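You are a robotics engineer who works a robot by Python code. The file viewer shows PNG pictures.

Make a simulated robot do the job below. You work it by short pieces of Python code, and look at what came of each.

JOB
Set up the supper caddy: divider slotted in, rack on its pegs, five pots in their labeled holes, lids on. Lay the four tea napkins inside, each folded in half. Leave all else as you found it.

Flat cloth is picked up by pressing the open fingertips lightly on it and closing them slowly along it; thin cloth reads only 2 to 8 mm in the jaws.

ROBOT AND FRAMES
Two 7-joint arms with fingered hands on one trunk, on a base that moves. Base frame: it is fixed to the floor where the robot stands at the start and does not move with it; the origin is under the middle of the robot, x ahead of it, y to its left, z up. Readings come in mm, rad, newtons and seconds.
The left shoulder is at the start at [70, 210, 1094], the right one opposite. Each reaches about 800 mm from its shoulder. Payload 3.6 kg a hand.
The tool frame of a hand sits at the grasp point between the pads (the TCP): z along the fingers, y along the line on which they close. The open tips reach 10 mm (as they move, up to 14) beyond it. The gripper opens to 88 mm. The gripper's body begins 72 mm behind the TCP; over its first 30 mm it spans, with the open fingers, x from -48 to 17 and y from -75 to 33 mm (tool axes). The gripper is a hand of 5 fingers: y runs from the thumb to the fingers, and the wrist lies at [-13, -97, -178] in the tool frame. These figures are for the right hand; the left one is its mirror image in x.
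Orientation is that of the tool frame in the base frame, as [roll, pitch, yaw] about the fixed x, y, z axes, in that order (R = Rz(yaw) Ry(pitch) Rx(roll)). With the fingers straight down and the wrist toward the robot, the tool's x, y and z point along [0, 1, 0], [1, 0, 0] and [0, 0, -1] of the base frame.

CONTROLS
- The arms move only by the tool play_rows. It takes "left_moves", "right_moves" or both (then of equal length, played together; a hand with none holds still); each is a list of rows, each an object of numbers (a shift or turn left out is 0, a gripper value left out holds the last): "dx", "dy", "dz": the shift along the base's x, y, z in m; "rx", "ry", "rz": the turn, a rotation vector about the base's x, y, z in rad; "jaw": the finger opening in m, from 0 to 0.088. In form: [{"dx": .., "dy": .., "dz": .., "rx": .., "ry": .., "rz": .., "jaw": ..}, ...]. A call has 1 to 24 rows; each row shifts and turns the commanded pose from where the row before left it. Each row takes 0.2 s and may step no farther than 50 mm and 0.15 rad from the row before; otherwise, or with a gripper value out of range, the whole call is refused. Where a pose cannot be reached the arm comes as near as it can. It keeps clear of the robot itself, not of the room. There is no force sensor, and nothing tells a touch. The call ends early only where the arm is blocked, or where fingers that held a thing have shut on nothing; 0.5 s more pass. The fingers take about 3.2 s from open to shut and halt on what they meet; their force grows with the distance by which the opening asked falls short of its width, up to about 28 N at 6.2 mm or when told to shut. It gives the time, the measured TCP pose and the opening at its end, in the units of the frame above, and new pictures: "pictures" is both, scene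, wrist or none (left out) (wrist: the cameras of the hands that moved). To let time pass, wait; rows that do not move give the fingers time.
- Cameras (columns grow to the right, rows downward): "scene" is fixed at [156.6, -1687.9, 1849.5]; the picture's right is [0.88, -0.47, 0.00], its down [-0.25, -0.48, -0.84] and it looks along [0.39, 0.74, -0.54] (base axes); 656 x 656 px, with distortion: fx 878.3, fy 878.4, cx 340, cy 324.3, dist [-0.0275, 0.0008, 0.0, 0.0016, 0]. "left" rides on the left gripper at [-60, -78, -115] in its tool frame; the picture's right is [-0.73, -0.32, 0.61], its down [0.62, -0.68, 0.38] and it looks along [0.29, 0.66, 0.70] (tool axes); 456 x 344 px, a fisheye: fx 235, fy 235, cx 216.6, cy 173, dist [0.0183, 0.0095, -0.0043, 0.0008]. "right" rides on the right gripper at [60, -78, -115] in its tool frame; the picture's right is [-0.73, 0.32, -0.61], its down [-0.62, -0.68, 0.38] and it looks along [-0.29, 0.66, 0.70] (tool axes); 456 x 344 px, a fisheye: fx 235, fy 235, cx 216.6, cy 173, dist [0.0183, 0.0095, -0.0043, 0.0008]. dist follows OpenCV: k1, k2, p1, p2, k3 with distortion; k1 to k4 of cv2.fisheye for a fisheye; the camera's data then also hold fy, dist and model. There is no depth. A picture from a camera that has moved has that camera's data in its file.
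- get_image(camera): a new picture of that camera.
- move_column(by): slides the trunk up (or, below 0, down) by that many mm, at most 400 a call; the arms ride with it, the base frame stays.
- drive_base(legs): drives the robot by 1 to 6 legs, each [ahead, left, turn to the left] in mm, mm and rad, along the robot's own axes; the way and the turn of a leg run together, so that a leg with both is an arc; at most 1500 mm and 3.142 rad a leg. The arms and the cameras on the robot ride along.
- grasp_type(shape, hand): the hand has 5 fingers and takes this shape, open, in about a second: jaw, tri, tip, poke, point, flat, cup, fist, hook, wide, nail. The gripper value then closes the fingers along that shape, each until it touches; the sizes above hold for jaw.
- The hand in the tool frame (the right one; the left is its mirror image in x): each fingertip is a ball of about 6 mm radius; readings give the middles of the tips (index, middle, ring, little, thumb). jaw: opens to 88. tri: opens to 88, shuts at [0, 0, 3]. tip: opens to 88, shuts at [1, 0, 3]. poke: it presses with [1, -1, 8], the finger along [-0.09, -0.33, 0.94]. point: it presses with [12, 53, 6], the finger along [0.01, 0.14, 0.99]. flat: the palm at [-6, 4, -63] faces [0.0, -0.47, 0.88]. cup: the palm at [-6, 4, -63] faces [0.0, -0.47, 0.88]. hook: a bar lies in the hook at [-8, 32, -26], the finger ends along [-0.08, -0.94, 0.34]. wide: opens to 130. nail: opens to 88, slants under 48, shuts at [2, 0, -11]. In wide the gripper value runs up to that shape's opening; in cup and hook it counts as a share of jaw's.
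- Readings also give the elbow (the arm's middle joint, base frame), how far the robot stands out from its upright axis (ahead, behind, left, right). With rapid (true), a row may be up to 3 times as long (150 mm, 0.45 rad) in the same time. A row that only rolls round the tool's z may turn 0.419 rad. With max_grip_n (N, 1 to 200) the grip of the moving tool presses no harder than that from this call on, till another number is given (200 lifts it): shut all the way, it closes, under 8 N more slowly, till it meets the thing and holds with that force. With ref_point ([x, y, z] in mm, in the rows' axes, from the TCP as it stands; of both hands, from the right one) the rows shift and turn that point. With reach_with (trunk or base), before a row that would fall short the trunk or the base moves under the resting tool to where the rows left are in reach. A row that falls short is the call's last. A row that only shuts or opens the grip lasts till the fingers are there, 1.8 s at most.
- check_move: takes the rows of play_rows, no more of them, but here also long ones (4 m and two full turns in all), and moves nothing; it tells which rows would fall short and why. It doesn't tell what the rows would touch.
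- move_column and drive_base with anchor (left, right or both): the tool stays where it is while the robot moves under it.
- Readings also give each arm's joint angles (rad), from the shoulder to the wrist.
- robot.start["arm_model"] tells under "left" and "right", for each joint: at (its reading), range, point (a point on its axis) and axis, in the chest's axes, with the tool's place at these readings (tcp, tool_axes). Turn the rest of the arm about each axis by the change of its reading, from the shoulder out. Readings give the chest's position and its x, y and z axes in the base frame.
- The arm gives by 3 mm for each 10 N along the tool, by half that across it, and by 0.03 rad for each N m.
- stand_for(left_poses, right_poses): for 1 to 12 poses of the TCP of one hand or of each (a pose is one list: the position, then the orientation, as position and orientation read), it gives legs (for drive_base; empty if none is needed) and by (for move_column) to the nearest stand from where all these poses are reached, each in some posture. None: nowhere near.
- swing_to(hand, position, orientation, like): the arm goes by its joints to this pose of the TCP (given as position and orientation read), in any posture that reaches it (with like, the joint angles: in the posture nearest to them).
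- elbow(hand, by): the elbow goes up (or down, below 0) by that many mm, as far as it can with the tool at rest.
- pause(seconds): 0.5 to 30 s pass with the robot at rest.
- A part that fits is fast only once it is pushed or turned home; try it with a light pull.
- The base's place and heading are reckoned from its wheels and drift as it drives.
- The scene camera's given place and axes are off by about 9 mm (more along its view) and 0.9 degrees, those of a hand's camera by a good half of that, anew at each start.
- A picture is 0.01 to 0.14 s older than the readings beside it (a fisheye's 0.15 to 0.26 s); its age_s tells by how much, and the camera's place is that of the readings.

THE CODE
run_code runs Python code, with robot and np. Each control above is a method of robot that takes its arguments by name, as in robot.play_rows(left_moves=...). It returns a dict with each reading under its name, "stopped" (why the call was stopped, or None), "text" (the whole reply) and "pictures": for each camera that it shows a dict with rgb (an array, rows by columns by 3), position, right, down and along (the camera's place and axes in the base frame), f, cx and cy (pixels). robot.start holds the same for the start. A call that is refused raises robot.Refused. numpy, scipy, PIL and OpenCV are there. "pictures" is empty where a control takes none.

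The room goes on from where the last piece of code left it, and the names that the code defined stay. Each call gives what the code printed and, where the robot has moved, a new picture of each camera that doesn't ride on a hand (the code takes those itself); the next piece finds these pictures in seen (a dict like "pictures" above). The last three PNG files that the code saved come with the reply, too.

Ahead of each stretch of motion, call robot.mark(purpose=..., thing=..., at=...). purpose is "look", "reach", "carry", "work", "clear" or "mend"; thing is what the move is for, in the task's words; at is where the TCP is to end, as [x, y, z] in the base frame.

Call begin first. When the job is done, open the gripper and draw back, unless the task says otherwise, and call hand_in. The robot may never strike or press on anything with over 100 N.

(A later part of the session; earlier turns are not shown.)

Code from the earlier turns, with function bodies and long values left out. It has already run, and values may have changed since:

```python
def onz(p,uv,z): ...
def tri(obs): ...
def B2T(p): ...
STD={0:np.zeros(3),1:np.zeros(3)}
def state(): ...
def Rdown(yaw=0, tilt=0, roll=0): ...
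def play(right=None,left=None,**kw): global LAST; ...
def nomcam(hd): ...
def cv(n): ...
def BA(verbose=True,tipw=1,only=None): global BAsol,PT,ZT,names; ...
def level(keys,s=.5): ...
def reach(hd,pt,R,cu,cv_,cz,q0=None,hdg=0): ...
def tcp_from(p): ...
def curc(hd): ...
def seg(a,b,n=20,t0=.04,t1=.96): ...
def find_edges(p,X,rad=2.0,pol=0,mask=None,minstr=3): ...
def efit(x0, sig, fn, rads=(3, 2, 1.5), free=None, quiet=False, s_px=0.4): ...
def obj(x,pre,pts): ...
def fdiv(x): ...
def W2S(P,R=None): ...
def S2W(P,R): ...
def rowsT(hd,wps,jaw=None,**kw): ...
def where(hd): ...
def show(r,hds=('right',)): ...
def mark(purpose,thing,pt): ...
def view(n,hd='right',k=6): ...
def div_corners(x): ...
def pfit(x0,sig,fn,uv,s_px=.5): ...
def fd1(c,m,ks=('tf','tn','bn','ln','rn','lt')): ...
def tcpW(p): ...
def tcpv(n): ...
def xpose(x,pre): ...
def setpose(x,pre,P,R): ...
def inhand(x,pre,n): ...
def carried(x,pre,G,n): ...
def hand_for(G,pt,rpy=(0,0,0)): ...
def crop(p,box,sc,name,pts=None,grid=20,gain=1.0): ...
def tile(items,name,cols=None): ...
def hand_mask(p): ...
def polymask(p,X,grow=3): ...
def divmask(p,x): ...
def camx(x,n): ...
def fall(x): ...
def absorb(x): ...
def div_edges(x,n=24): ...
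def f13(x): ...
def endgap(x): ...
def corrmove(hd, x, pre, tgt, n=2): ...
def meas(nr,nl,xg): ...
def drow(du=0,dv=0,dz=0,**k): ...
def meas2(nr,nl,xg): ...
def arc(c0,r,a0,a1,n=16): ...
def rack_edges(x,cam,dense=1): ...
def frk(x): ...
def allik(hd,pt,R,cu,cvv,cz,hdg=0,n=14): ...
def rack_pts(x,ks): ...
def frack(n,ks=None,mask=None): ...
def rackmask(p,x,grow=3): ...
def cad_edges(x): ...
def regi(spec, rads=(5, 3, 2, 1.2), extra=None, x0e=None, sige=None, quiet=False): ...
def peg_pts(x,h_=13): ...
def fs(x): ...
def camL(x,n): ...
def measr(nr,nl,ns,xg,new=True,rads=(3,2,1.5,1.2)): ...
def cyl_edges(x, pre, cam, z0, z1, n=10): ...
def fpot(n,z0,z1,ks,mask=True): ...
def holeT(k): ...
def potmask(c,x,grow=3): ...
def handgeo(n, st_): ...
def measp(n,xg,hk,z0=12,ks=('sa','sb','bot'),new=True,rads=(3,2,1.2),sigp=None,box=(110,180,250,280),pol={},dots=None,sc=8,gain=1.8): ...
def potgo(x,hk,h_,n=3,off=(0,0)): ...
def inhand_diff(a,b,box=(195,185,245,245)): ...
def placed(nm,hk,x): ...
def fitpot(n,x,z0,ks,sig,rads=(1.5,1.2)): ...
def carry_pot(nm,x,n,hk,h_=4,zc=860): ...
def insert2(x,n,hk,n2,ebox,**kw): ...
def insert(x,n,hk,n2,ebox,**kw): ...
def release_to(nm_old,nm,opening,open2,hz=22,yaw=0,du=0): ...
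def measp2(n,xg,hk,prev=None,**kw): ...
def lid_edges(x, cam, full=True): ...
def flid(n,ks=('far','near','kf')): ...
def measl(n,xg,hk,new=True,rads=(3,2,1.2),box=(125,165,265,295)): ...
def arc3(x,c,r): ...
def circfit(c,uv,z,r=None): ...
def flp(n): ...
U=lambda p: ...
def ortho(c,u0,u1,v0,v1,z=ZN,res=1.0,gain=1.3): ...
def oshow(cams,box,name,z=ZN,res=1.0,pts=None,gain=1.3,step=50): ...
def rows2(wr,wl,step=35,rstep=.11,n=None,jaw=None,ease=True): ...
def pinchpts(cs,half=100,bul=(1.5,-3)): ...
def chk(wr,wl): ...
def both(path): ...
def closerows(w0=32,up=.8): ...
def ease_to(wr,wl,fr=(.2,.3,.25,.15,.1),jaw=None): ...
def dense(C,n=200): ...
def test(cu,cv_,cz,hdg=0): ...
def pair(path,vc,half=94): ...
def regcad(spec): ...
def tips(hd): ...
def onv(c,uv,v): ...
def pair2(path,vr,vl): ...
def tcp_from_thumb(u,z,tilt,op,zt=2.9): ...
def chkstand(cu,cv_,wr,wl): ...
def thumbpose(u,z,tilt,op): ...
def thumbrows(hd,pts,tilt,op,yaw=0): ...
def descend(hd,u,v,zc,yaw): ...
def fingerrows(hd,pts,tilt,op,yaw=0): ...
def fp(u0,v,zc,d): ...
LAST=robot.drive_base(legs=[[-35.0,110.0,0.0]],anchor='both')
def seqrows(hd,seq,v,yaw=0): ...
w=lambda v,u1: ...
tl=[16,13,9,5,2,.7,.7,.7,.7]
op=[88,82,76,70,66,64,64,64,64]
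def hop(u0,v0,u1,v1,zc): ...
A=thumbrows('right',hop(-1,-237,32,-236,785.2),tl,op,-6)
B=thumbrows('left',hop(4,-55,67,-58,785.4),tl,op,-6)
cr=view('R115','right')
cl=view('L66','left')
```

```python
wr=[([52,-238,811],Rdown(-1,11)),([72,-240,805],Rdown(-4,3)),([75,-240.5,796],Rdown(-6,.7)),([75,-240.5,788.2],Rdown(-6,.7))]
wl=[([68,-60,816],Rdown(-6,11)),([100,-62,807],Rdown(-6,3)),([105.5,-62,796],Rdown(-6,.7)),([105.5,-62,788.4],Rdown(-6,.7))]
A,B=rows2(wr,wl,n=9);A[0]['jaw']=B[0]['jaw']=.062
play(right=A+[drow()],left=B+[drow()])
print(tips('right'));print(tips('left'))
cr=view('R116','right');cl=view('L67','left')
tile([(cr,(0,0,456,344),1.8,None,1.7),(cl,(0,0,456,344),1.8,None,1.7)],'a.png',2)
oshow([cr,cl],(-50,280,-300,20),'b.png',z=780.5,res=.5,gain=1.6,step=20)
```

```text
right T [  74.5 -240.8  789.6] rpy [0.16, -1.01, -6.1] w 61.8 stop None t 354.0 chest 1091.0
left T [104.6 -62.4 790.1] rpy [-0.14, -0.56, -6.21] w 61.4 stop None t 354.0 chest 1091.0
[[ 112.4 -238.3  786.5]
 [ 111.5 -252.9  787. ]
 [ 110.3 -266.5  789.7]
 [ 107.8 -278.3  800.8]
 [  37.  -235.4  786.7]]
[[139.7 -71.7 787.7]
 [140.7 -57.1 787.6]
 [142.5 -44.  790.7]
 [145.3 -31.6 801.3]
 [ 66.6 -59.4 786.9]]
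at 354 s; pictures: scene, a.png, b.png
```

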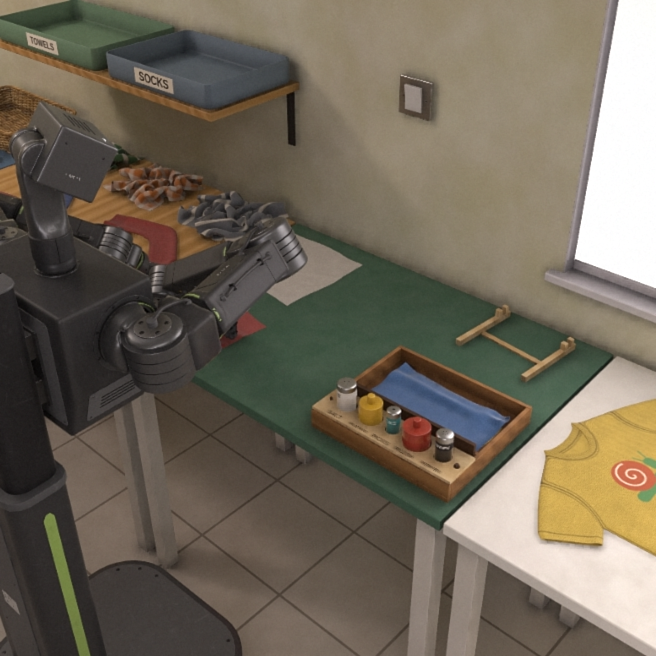

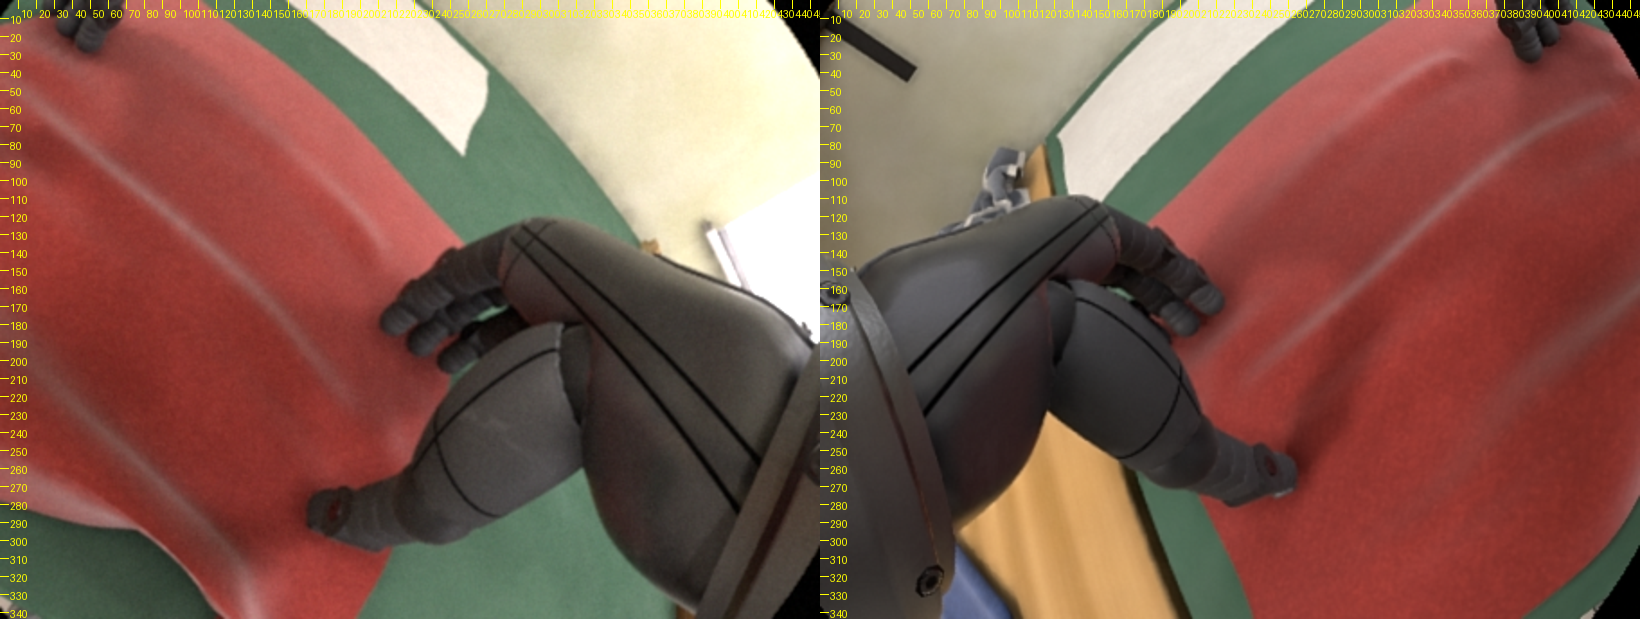

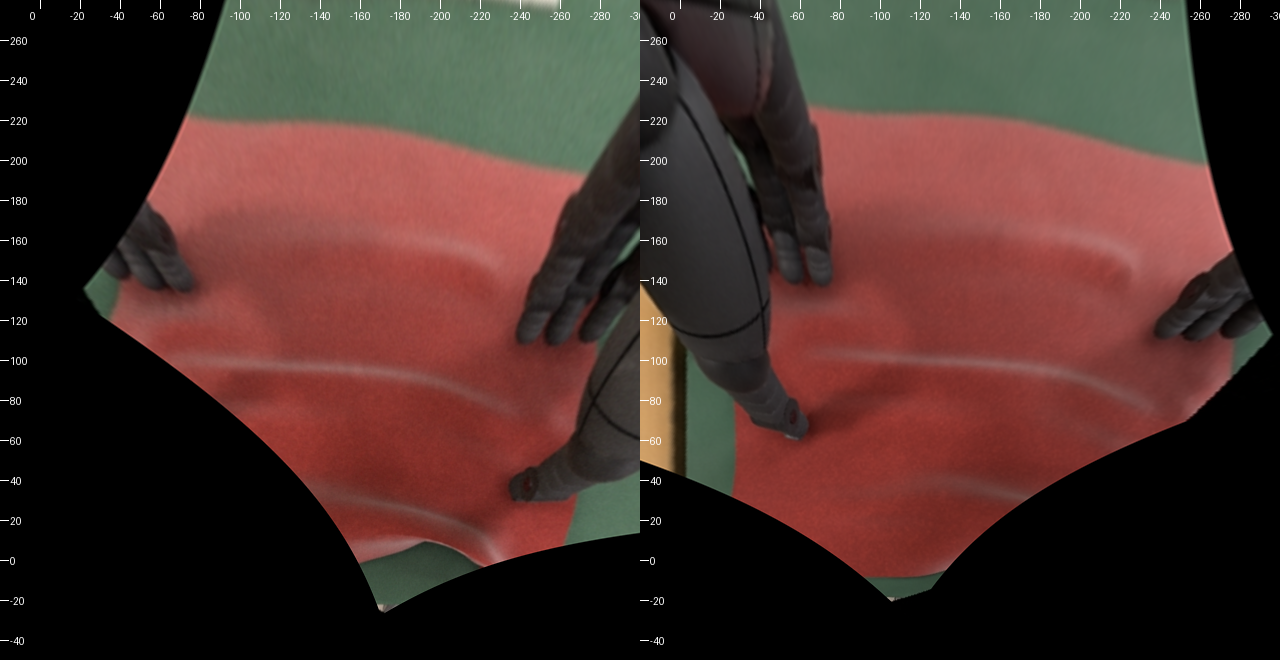

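```python
rows=[drow(du=1.5,dv=-.15,dz=.2,jaw=0.0)]+[drow(du=1.5,dv=-.15,dz=.05)]*5+[drow()]*4
play(right=rows,left=rows)
print(tips('right'));print(tips('left'))
cr=view('R117','right');cl=view('L68','left')
tile([(cr,(0,0,456,344),1.8,None,1.7),(cl,(0,0,456,344),1.8,None,1.7)],'a.png',2)
oshow([cr,cl],(-50,280,-300,20),'b.png',z=780.5,res=.5,gain=1.6,step=20)
```

```text
right T [  82.8 -241.9  788.9] rpy [0.19, -1.1, -6.12] w 12.8 stop None t 356.7 chest 1092.4
left T [112.4 -63.3 791. ] rpy [-0.19, -0.31, -6.16] w 8.3 stop None t 356.7 chest 1092.4
[[  83.5 -237.1  789.7]
 [  84.3 -250.4  787.4]
 [  83.8 -263.9  788.9]
 [  83.9 -276.9  797.8]
 [  72.4 -238.8  788.5]]
[[123.3 -70.1 788.7]
 [120.8 -56.1 787.9]
 [112.4 -40.8 791.5]
 [113.7 -27.5 801.4]
 [ 93.1 -61.7 787.7]]
at 358 s; pictures: scene, a.png, b.png
```

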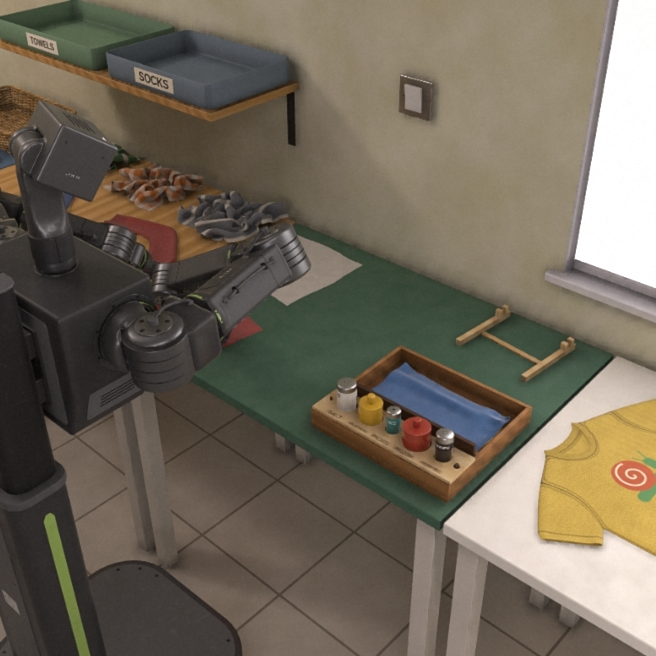

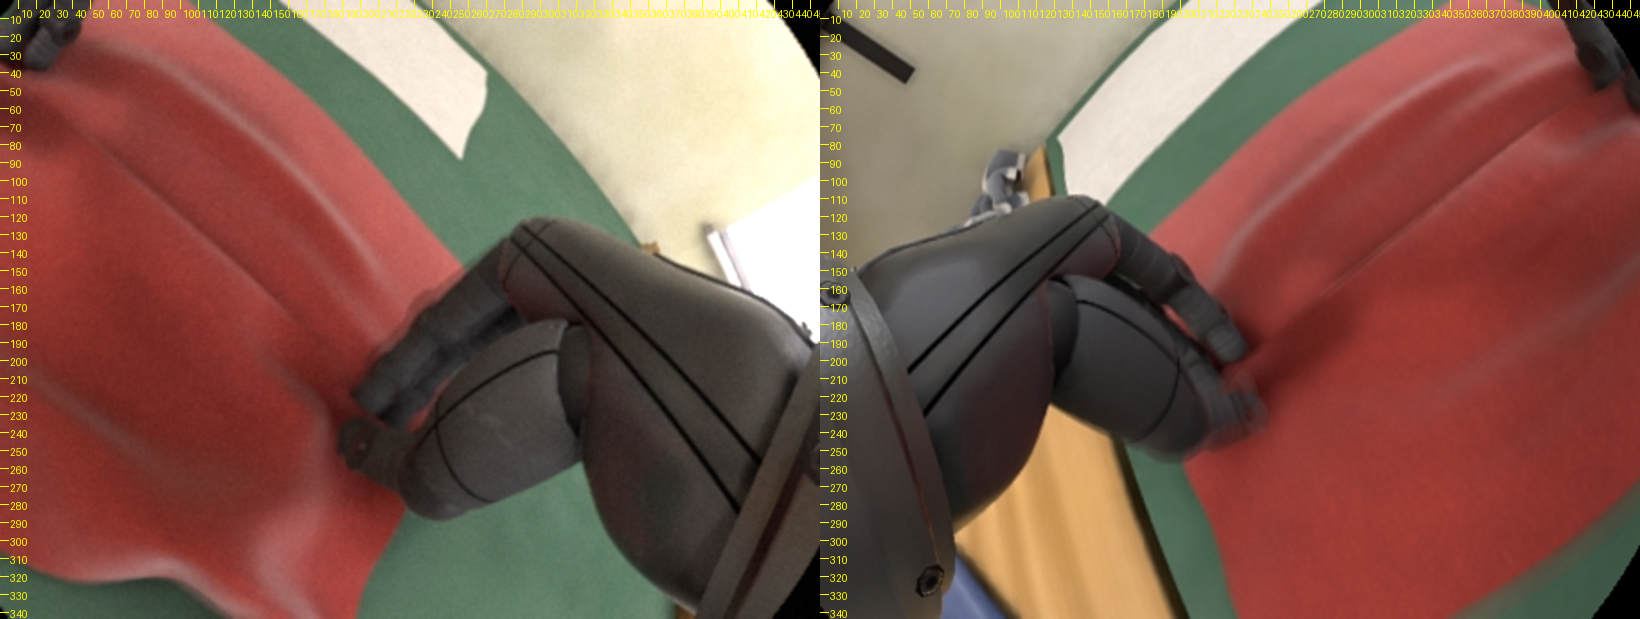

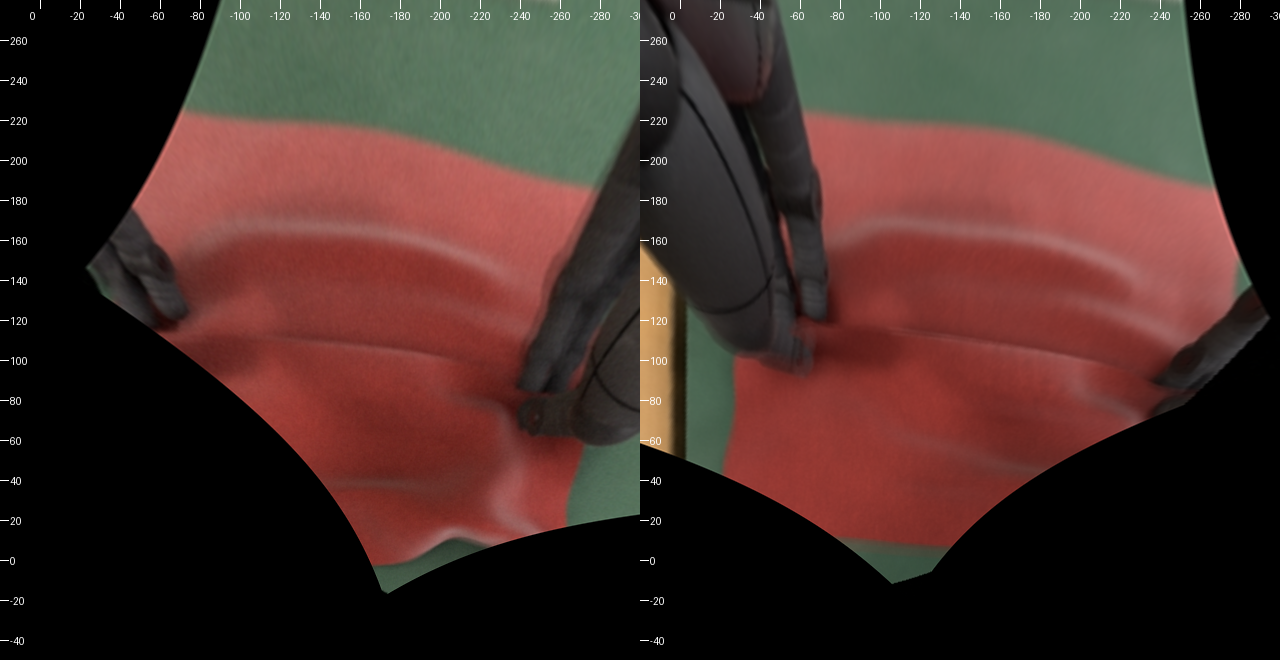

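```python
r=robot.get_image(camera='right');print(list(r.keys()))
if 'right_fingertips' in r: LAST=r;print(tips('right'));print(tips('left'),r['right_grip_width'],r['left_grip_width'])
cr=view('R118','right');cl=view('L69','left')
tile([(cr,(130,160,270,300),6,None,2.4),(cl,(170,150,310,290),6,None,2.4)],'a.png',2)
oshow([cr,cl],(-50,280,-300,20),'b.png',z=780.5,res=.5,gain=1.6,step=20)
```

```text
['stopped', 'text', 'taken', 'pictures']
at 360 s; pictures: a.png, b.png
```

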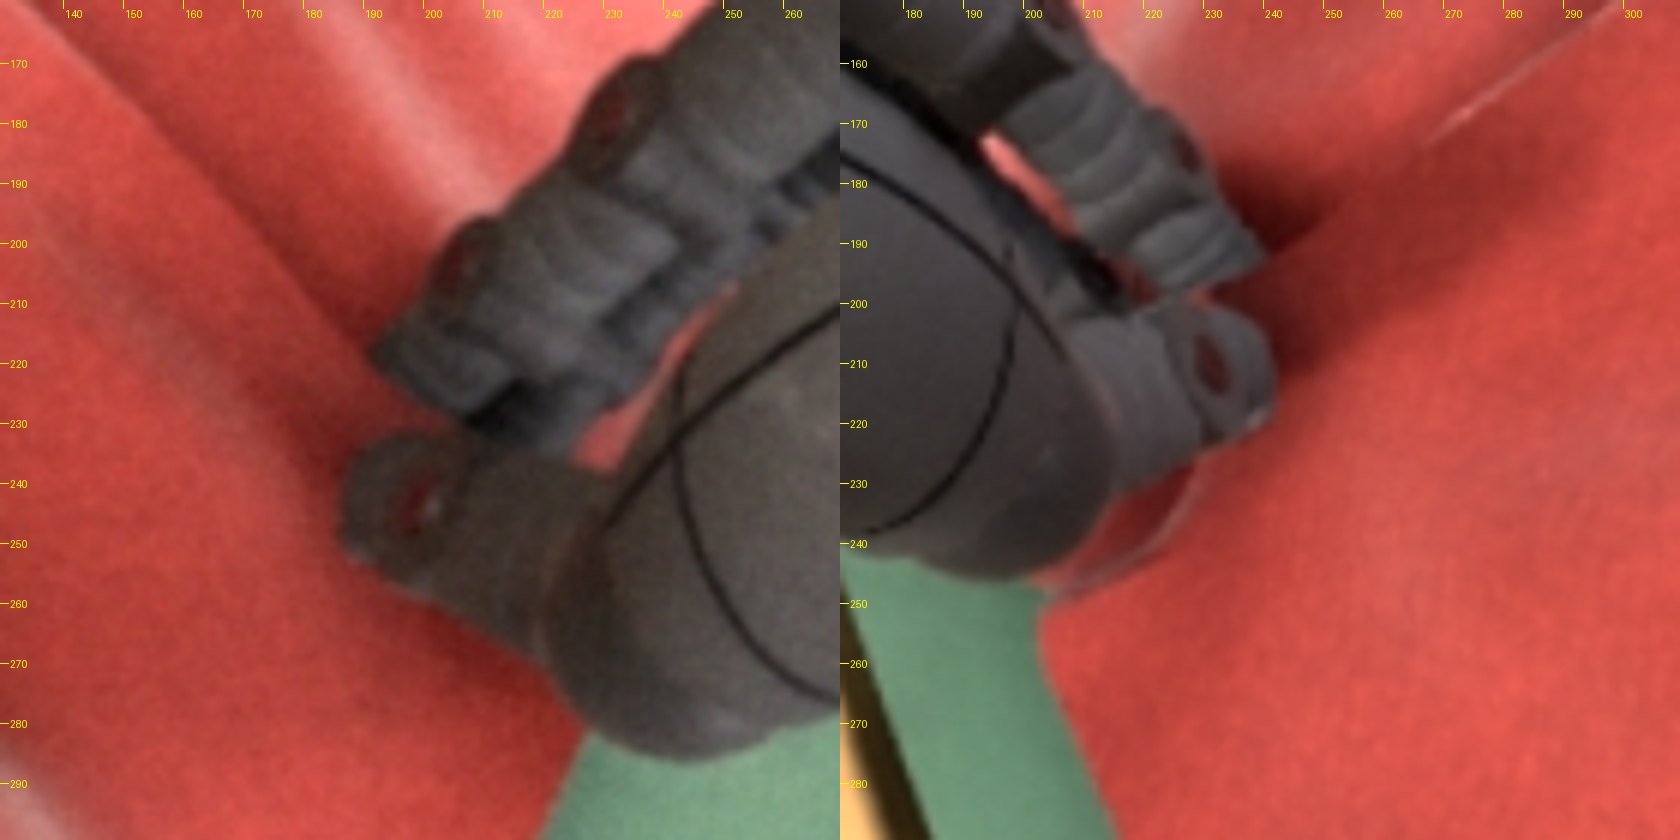

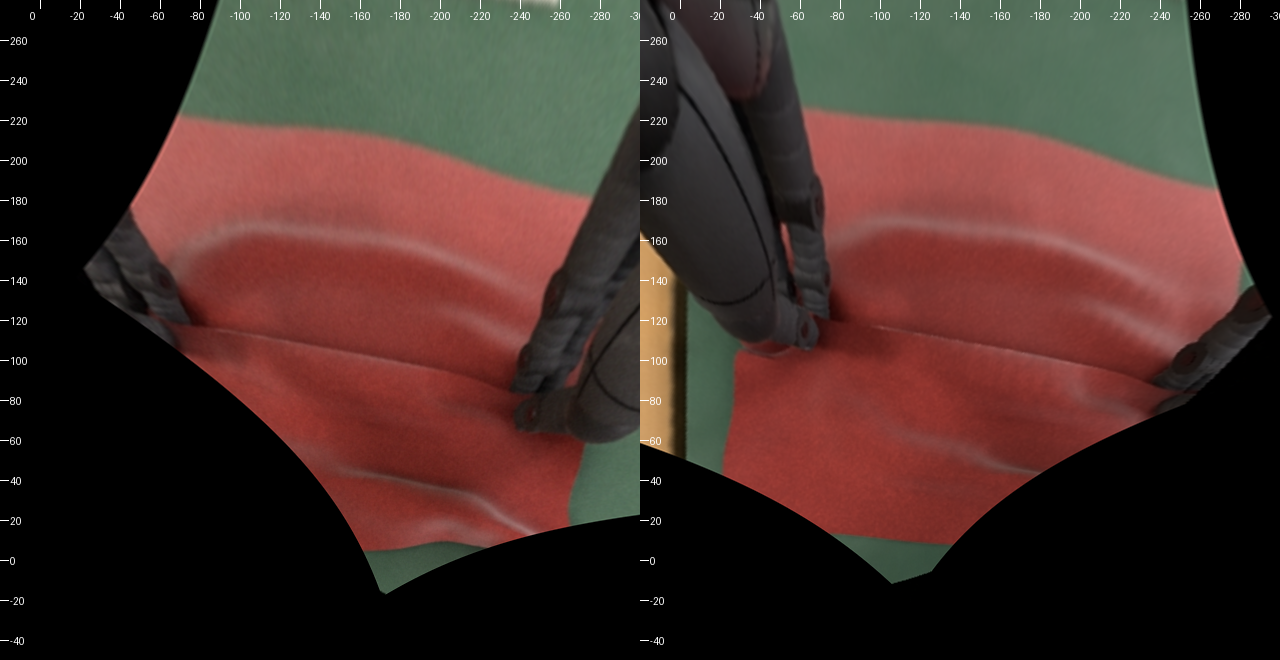

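```python
mark('carry','red tea napkin',[241,-827,828])
rows=[drow(dz=z,du=d) for z,d in ((3,0),(7,.5),(10,1.5),(11,2),(9,2))]
play(right=rows,left=rows)
print(tips('right'));print(tips('left'))
cr=view('R119','right');cl=view('L70','left')
tile([(cr,(0,0,456,344),1.8,None,1.7),(cl,(0,0,456,344),1.8,None,1.7)],'a.png',2)
oshow([cr,cl],(-50,280,-300,20),'b.png',z=780.5,res=.5,gain=1.6,step=20)
```

```text
right T [  89.9 -241.9  827.6] rpy [0.11, -1.15, -6.1] w 0.0 stop None t 361.7 chest 1092.7
left T [119.  -62.9 828.1] rpy [-0.18, -0.48, -6.18] w 0.0 stop None t 361.7 chest 1092.7
[[  89.  -235.7  825.7]
 [  86.8 -246.8  824.8]
 [  86.2 -263.7  827.3]
 [  86.4 -276.6  837. ]
 [  77.5 -238.   825.7]]
[[124.2 -69.9 824.6]
 [118.1 -54.2 825.4]
 [119.3 -40.2 828. ]
 [122.6 -27.5 837.9]
 [114.5 -64.8 828. ]]
at 362 s; pictures: scene, a.png, b.png
```

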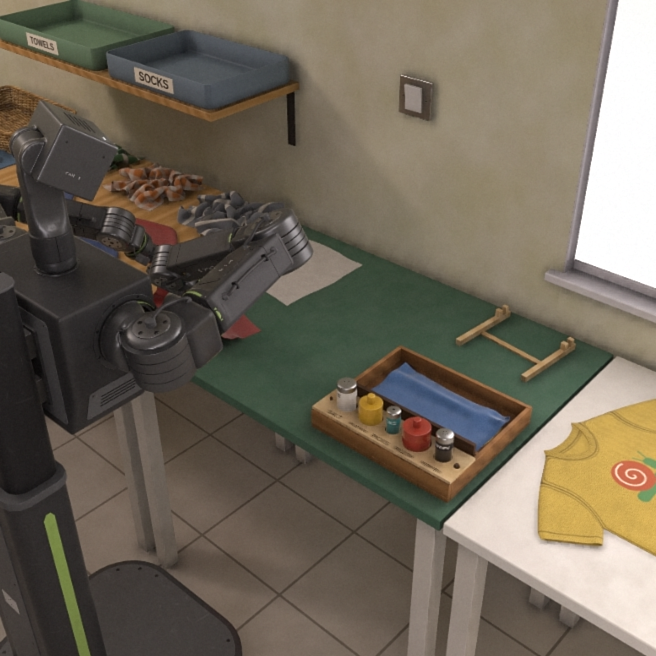

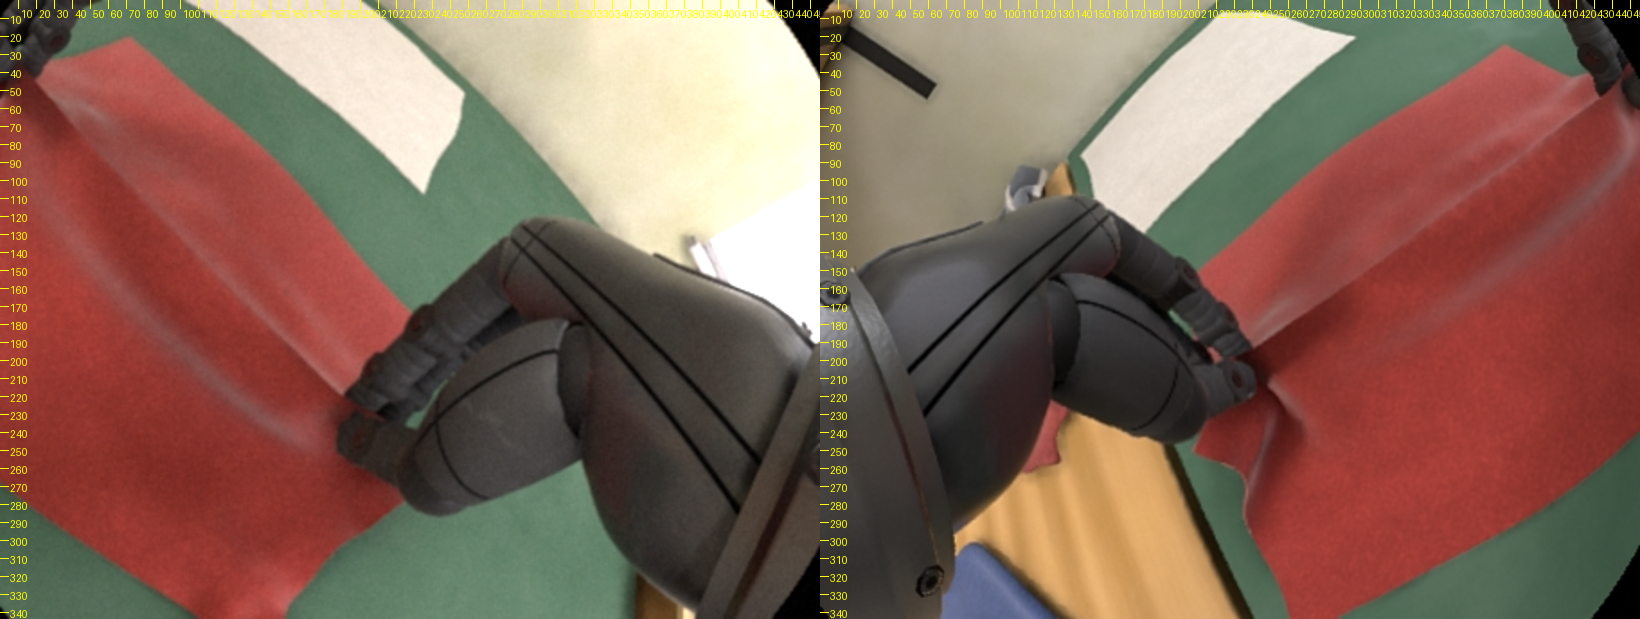

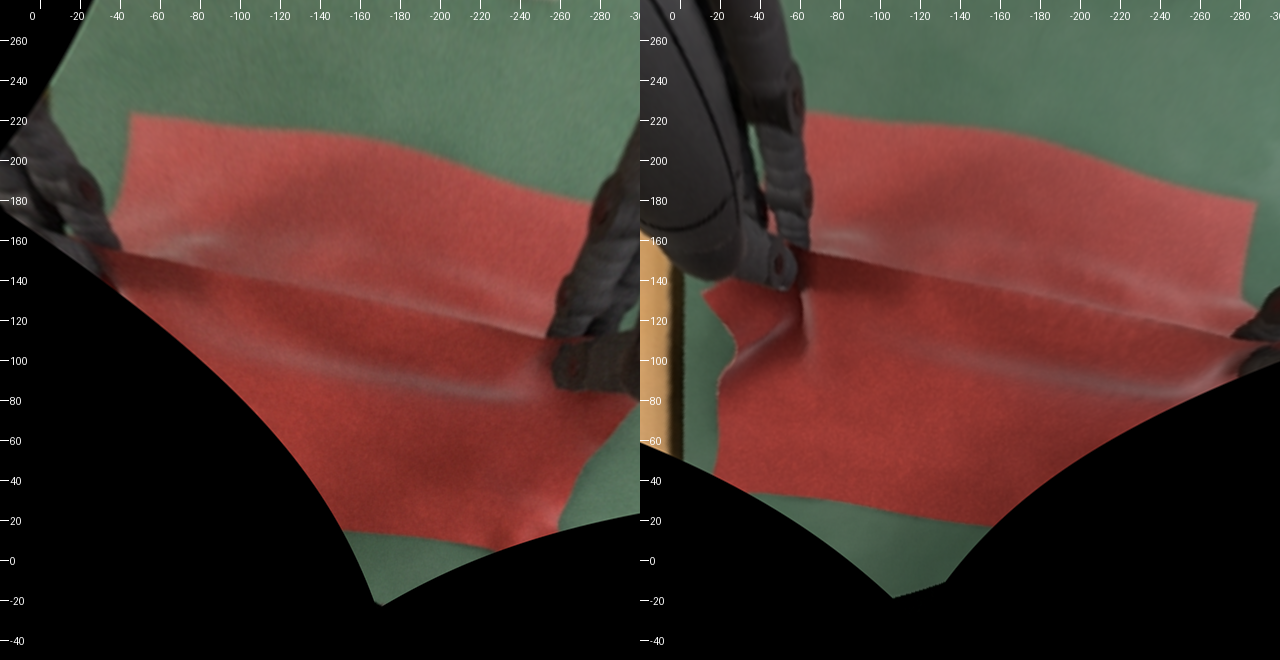

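```python
wr=[([105,-243,885],Rdown(-6,0)),([140,-255,940],Rdown(-3,-3)),([160,-330,968],Rdown(0,-4)),([165,-480,970],Rdown(0,-4))]
wl=[([133,-63.5,885],Rdown(-6,0)),([154,-73.5,940],Rdown(-3,-3)),([160,-148,968],Rdown(0,-4)),([165,-298,970],Rdown(0,-4))]
chk(wr,wl)
A,B=rows2(wr,wl,step=26);print(len(A))
play(right=A,left=B)
cr=view('R120','right');cl=view('L71','left');cs=view('S30','scene')
print(tips('right'));print(tips('left'))
tile([(cr,(0,0,456,344),1.8,None,1.7),(cl,(0,0,456,344),1.8,None,1.7)],'a.png',2)
tile([(cs,(220,230,420,400),5,None,1.4)],'b.png',1)
```

```text
every row is in reach
15
right T [ 164.7 -479.4  970.3] rpy [-0.0, 4.22, -0.24] w 0.0 stop None t 366.2 chest 1092.6
left T [ 165.7 -298.2  970.6] rpy [0.09, 4.01, -0.2] w 0.0 stop None t 366.2 chest 1092.6
[[ 162.4 -472.9  968.3]
 [ 162.2 -484.6  968. ]
 [ 163.6 -501.4  970.4]
 [ 166.  -514.2  980. ]
 [ 152.2 -476.8  969.9]]
[[ 171.3 -304.2  966.4]
 [ 163.8 -289.5  968.1]
 [ 163.8 -275.5  970.9]
 [ 166.4 -262.5  980.6]
 [ 161.6 -300.4  970.9]]
at 366 s; pictures: scene, a.png, b.png
```

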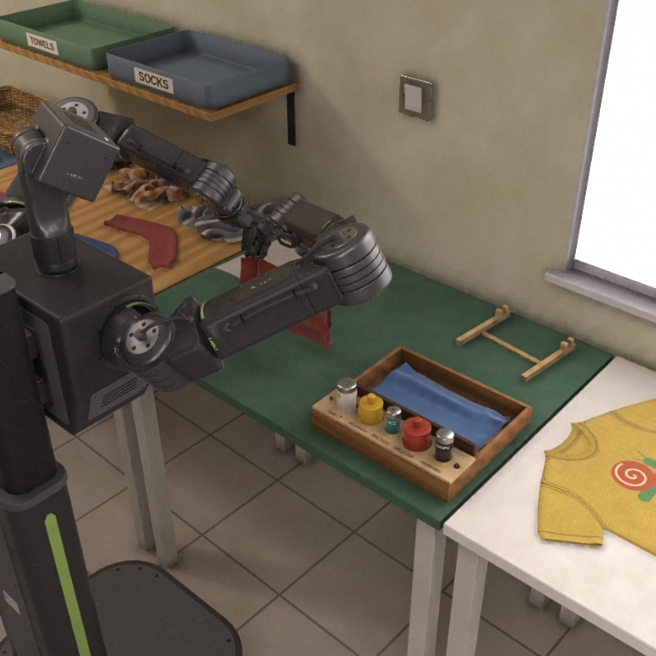

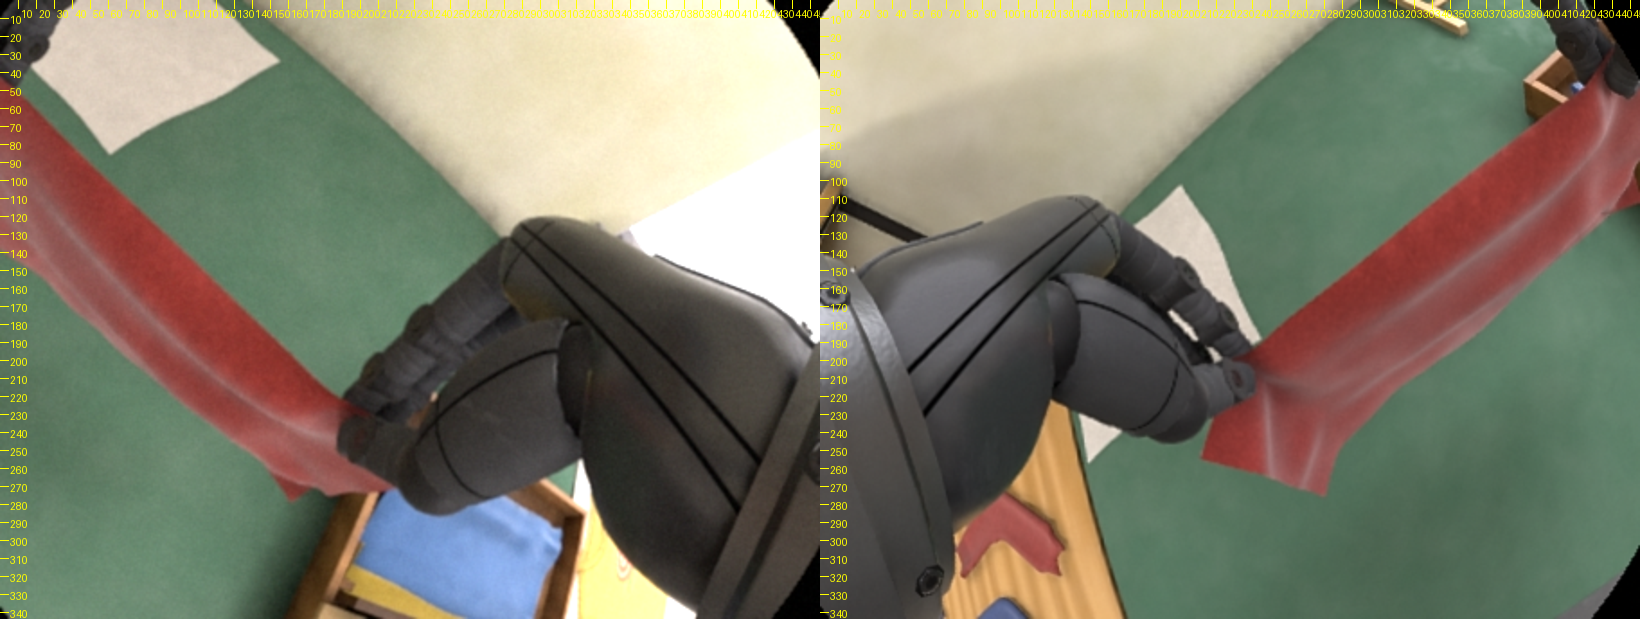

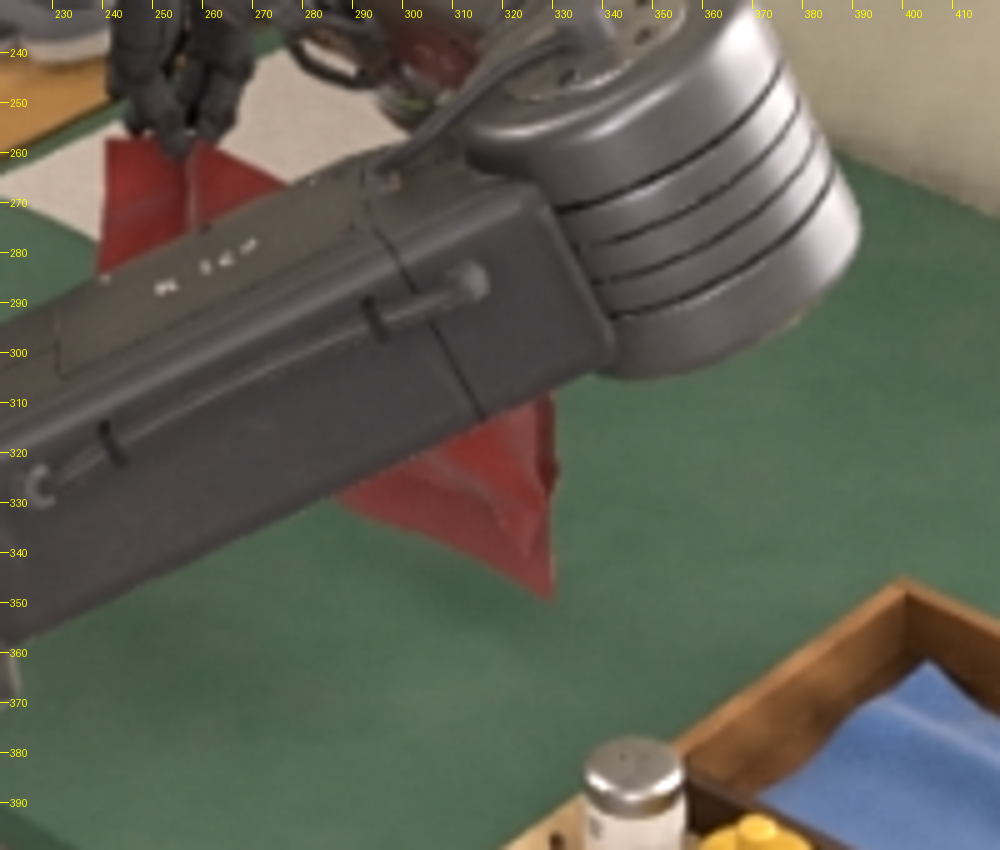

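```python
for a,b in [((330,350),(161,279)),((331,323),(183,274)),((331,323),(170,272))]:
    X,e=tri([(cs,a),(cr,b)]);print(B2T(X).round(1),e)
for z in (860,850,870): print(B2T(onz(cl,(281,275),z)).round(1))
print(B2T(tri([(cs,(241,257.5)),(cl,(211,254))])[0]).round(1))
tile([(cr,(100,200,230,300),7,None,2.0),(cl,(380,40,456,140),7,None,2.2),(cs,(280,295,350,360),10,None,2.0)],'a.png',3)
```

```text
[ 141.5 -516.9  853.6] [1.9, 1.9]
[ 148.  -511.5  909.3] [4.4, 4.4]
[ 148.6 -505.6  904.2] [8.8, 8.8]
[ 129.8 -272.3  860. ]
[ 131.3 -268.9  850. ]
[ 128.2 -275.7  870. ]
[ 146.2 -276.4  969.1]
at 366 s; pictures: none, as the robot has not moved
```

View a.png

```text
The path a.png is not an absolute path, it should start with `/`. Maybe you meant /a.png?
```

```python
tile([(cr,(120,200,230,300),6,None,2.0),(cl,(380,40,456,140),6,None,2.2),(cs,(280,295,350,360),9,None,2.0)],'c.png',3)
```

```text
at 366 s; pictures: c.png
```

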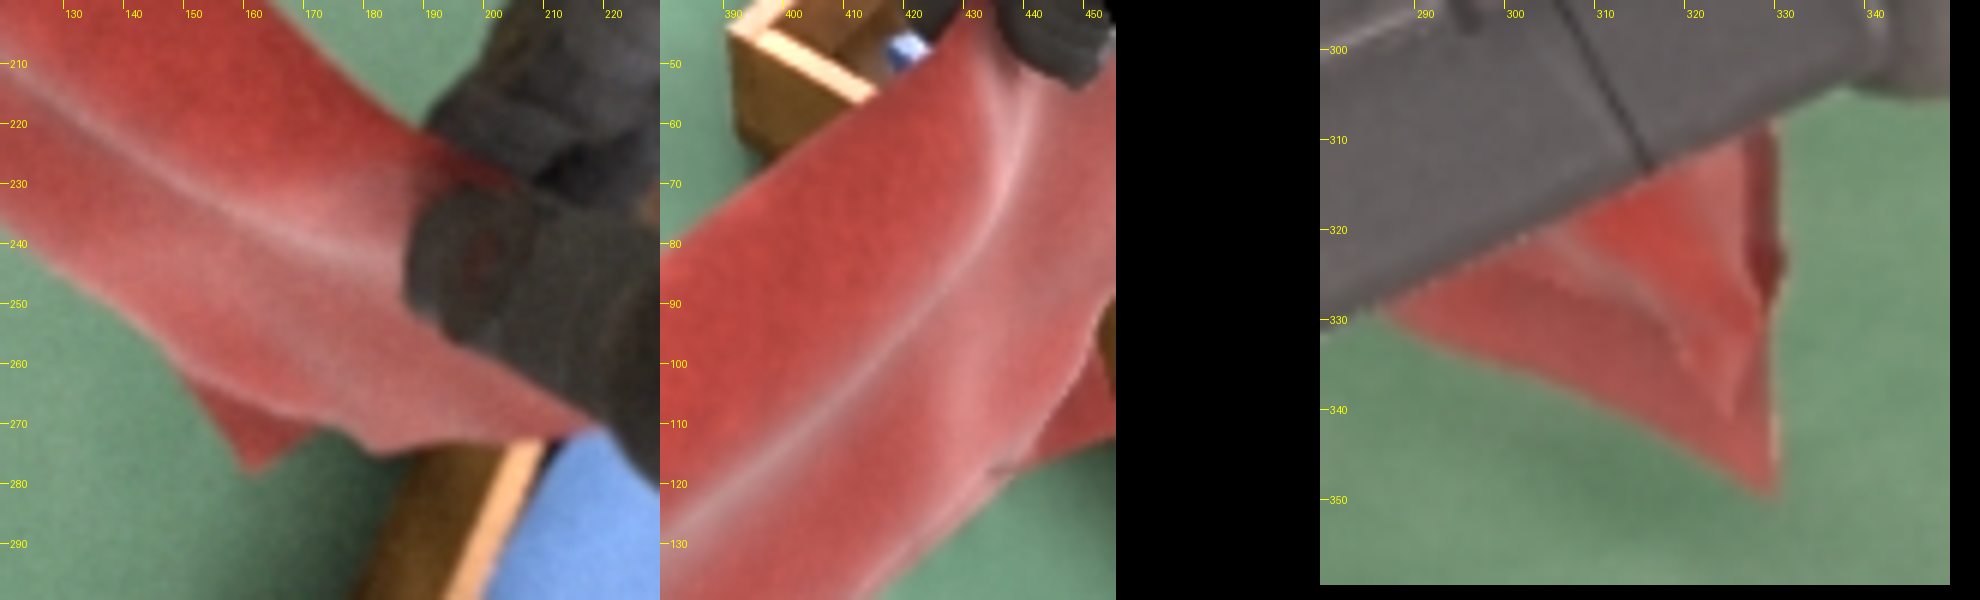

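```python
LAST=robot.drive_base(legs=[[28.0,-125.0,0.0]])
STD[8]=STD[7].copy();SN=8
print(LAST['stopped'],B2T(S2W(np.array(LAST['chest position']),np.eye(3))[0]),where('right'),where('left'))
def pair3(path,vr,vl,dr=0,dl=0): return [([p[0]+dr,vr,p[1]],Rdown(0,p[2])) for p in path],[([p[0]+dl,vl,p[1]],Rdown(0,p[2])) for p in path]
wr=[([190,-760,968],Rdown(0,-5)),([168,-818,955],Rdown(0,-7)),([142,-818,934],Rdown(0,-8))]
wl=[([p[0]-7,p[1]+181.5,p[2]],R) for p,R in wr]
path=[(136,921,-8),(153,897,-7),(183,867,-4),(210,842,0),(232,827,3)]
a,b=pair3(path,-818,-636.5,7,0)
chk(wr+a,wl+b)
A,B=rows2(wr,wl,step=26);print(len(A))
play(right=A,left=B)
cr0=view('R121','right');cl0=view('L72','left')
tile([(cr0,(0,0,456,344),1.8,None,1.5),(cl0,(0,0,456,344),1.8,None,1.5)],'a.png',2)
oshow([cr0,cl0],(60,320,-900,-560),'b.png',z=817.4,res=.5,gain=1.5,step=20,pts=[(289.4,-579.8),(289.4,-884.9),(281,-588),(281,-876.6)])
```

```text
None [-312.6 -467.9 1092.6] (array([ 193.3, -603.5,  969.7]), array([ 0. ,  4.2, -0.1])) (array([ 194.4, -422.3,  970.2]), array([ 0.1,  4. , -0. ]))
every row is in reach
11
right T [ 141.7 -818.3  933. ] rpy [0.04, 8.03, 0.04] w 0.0 stop None t 371.5 chest 1092.8
left T [ 135.1 -636.9  933.3] rpy [-0.23, 7.81, -0.01] w 0.0 stop None t 371.5 chest 1092.8
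at 373 s; pictures: scene, a.png, b.png
```

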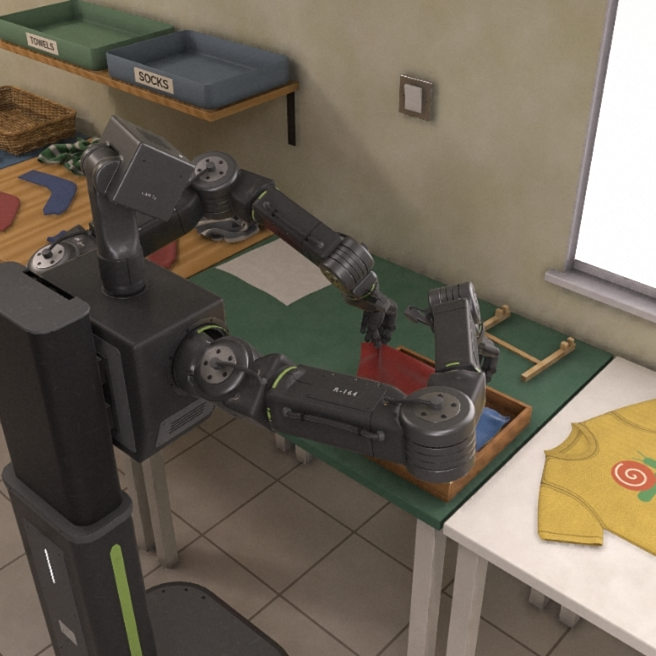

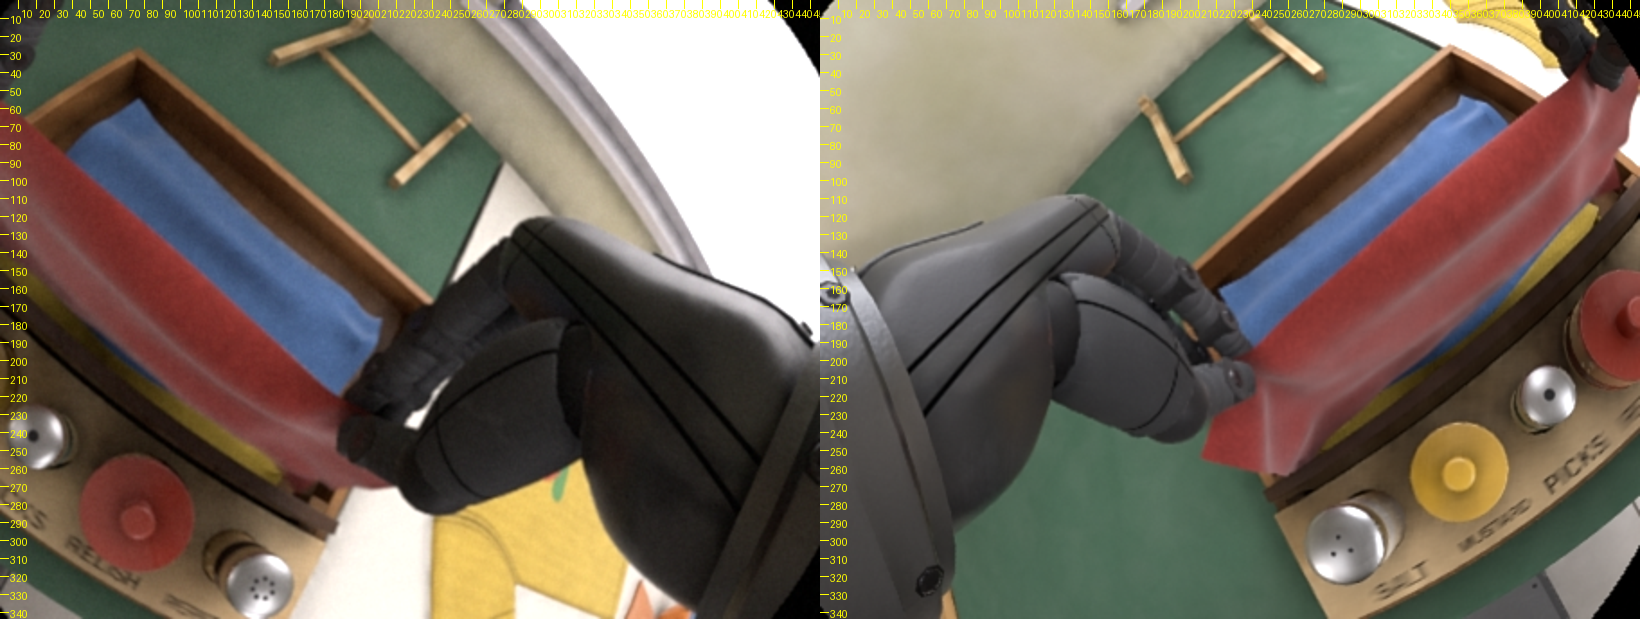

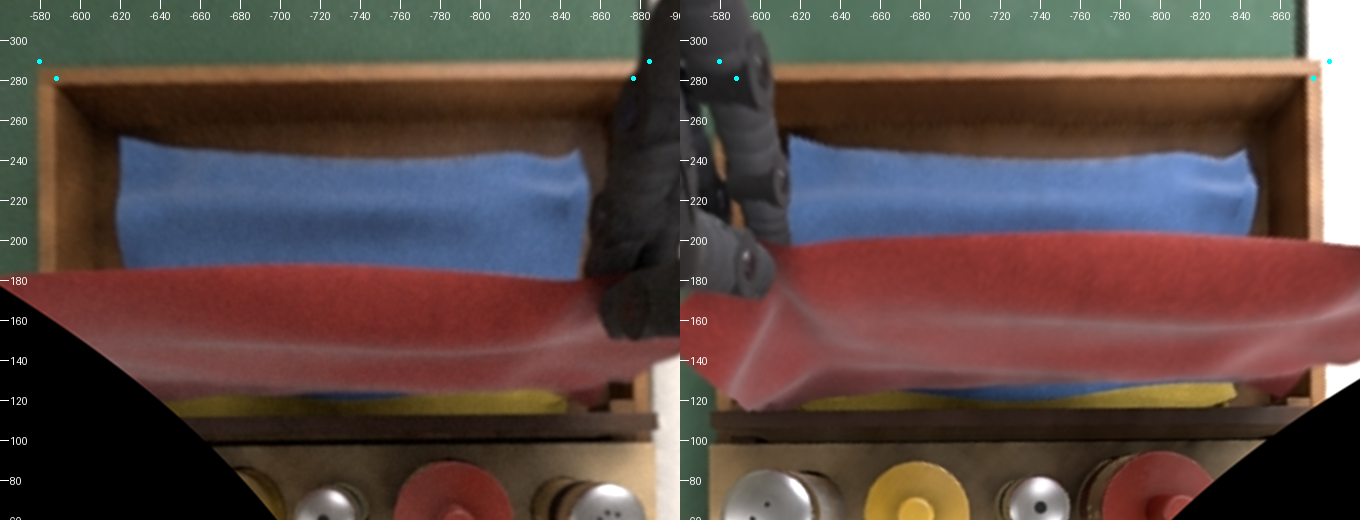

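```python
A,B=rows2(*pair3(path,-814,-632.5,7,0),step=15);print(len(A))
play(right=A,left=B)
cr=view('R122','right');cl=view('L73','left')
print(tips('right'));print(tips('left'))
tile([(cr,(0,0,456,344),1.8,None,1.6),(cl,(0,0,456,344),1.8,None,1.6)],'a.png',2)
oshow([cr,cl],(60,320,-900,-560),'b.png',z=806,res=.5,gain=1.8,step=20)
```

```text
11
right T [ 239.  -814.2  827.1] rpy [-0.19, -2.99, 0.22] w 0.0 stop None t 375.9 chest 1092.7
left T [ 232.  -633.   827.1] rpy [0.19, -2.6, -0.07] w 0.0 stop None t 375.9 chest 1092.7
[[ 236.9 -807.9  824.9]
 [ 236.9 -819.6  824.7]
 [ 238.1 -836.4  827.3]
 [ 239.4 -849.2  837.1]
 [ 226.6 -811.9  825.2]]
[[ 237.9 -639.1  823.7]
 [ 230.3 -624.4  824.6]
 [ 229.9 -610.4  827.3]
 [ 231.3 -597.4  837.3]
 [ 227.8 -635.3  827.1]]
at 376 s; pictures: scene, a.png, b.png
```

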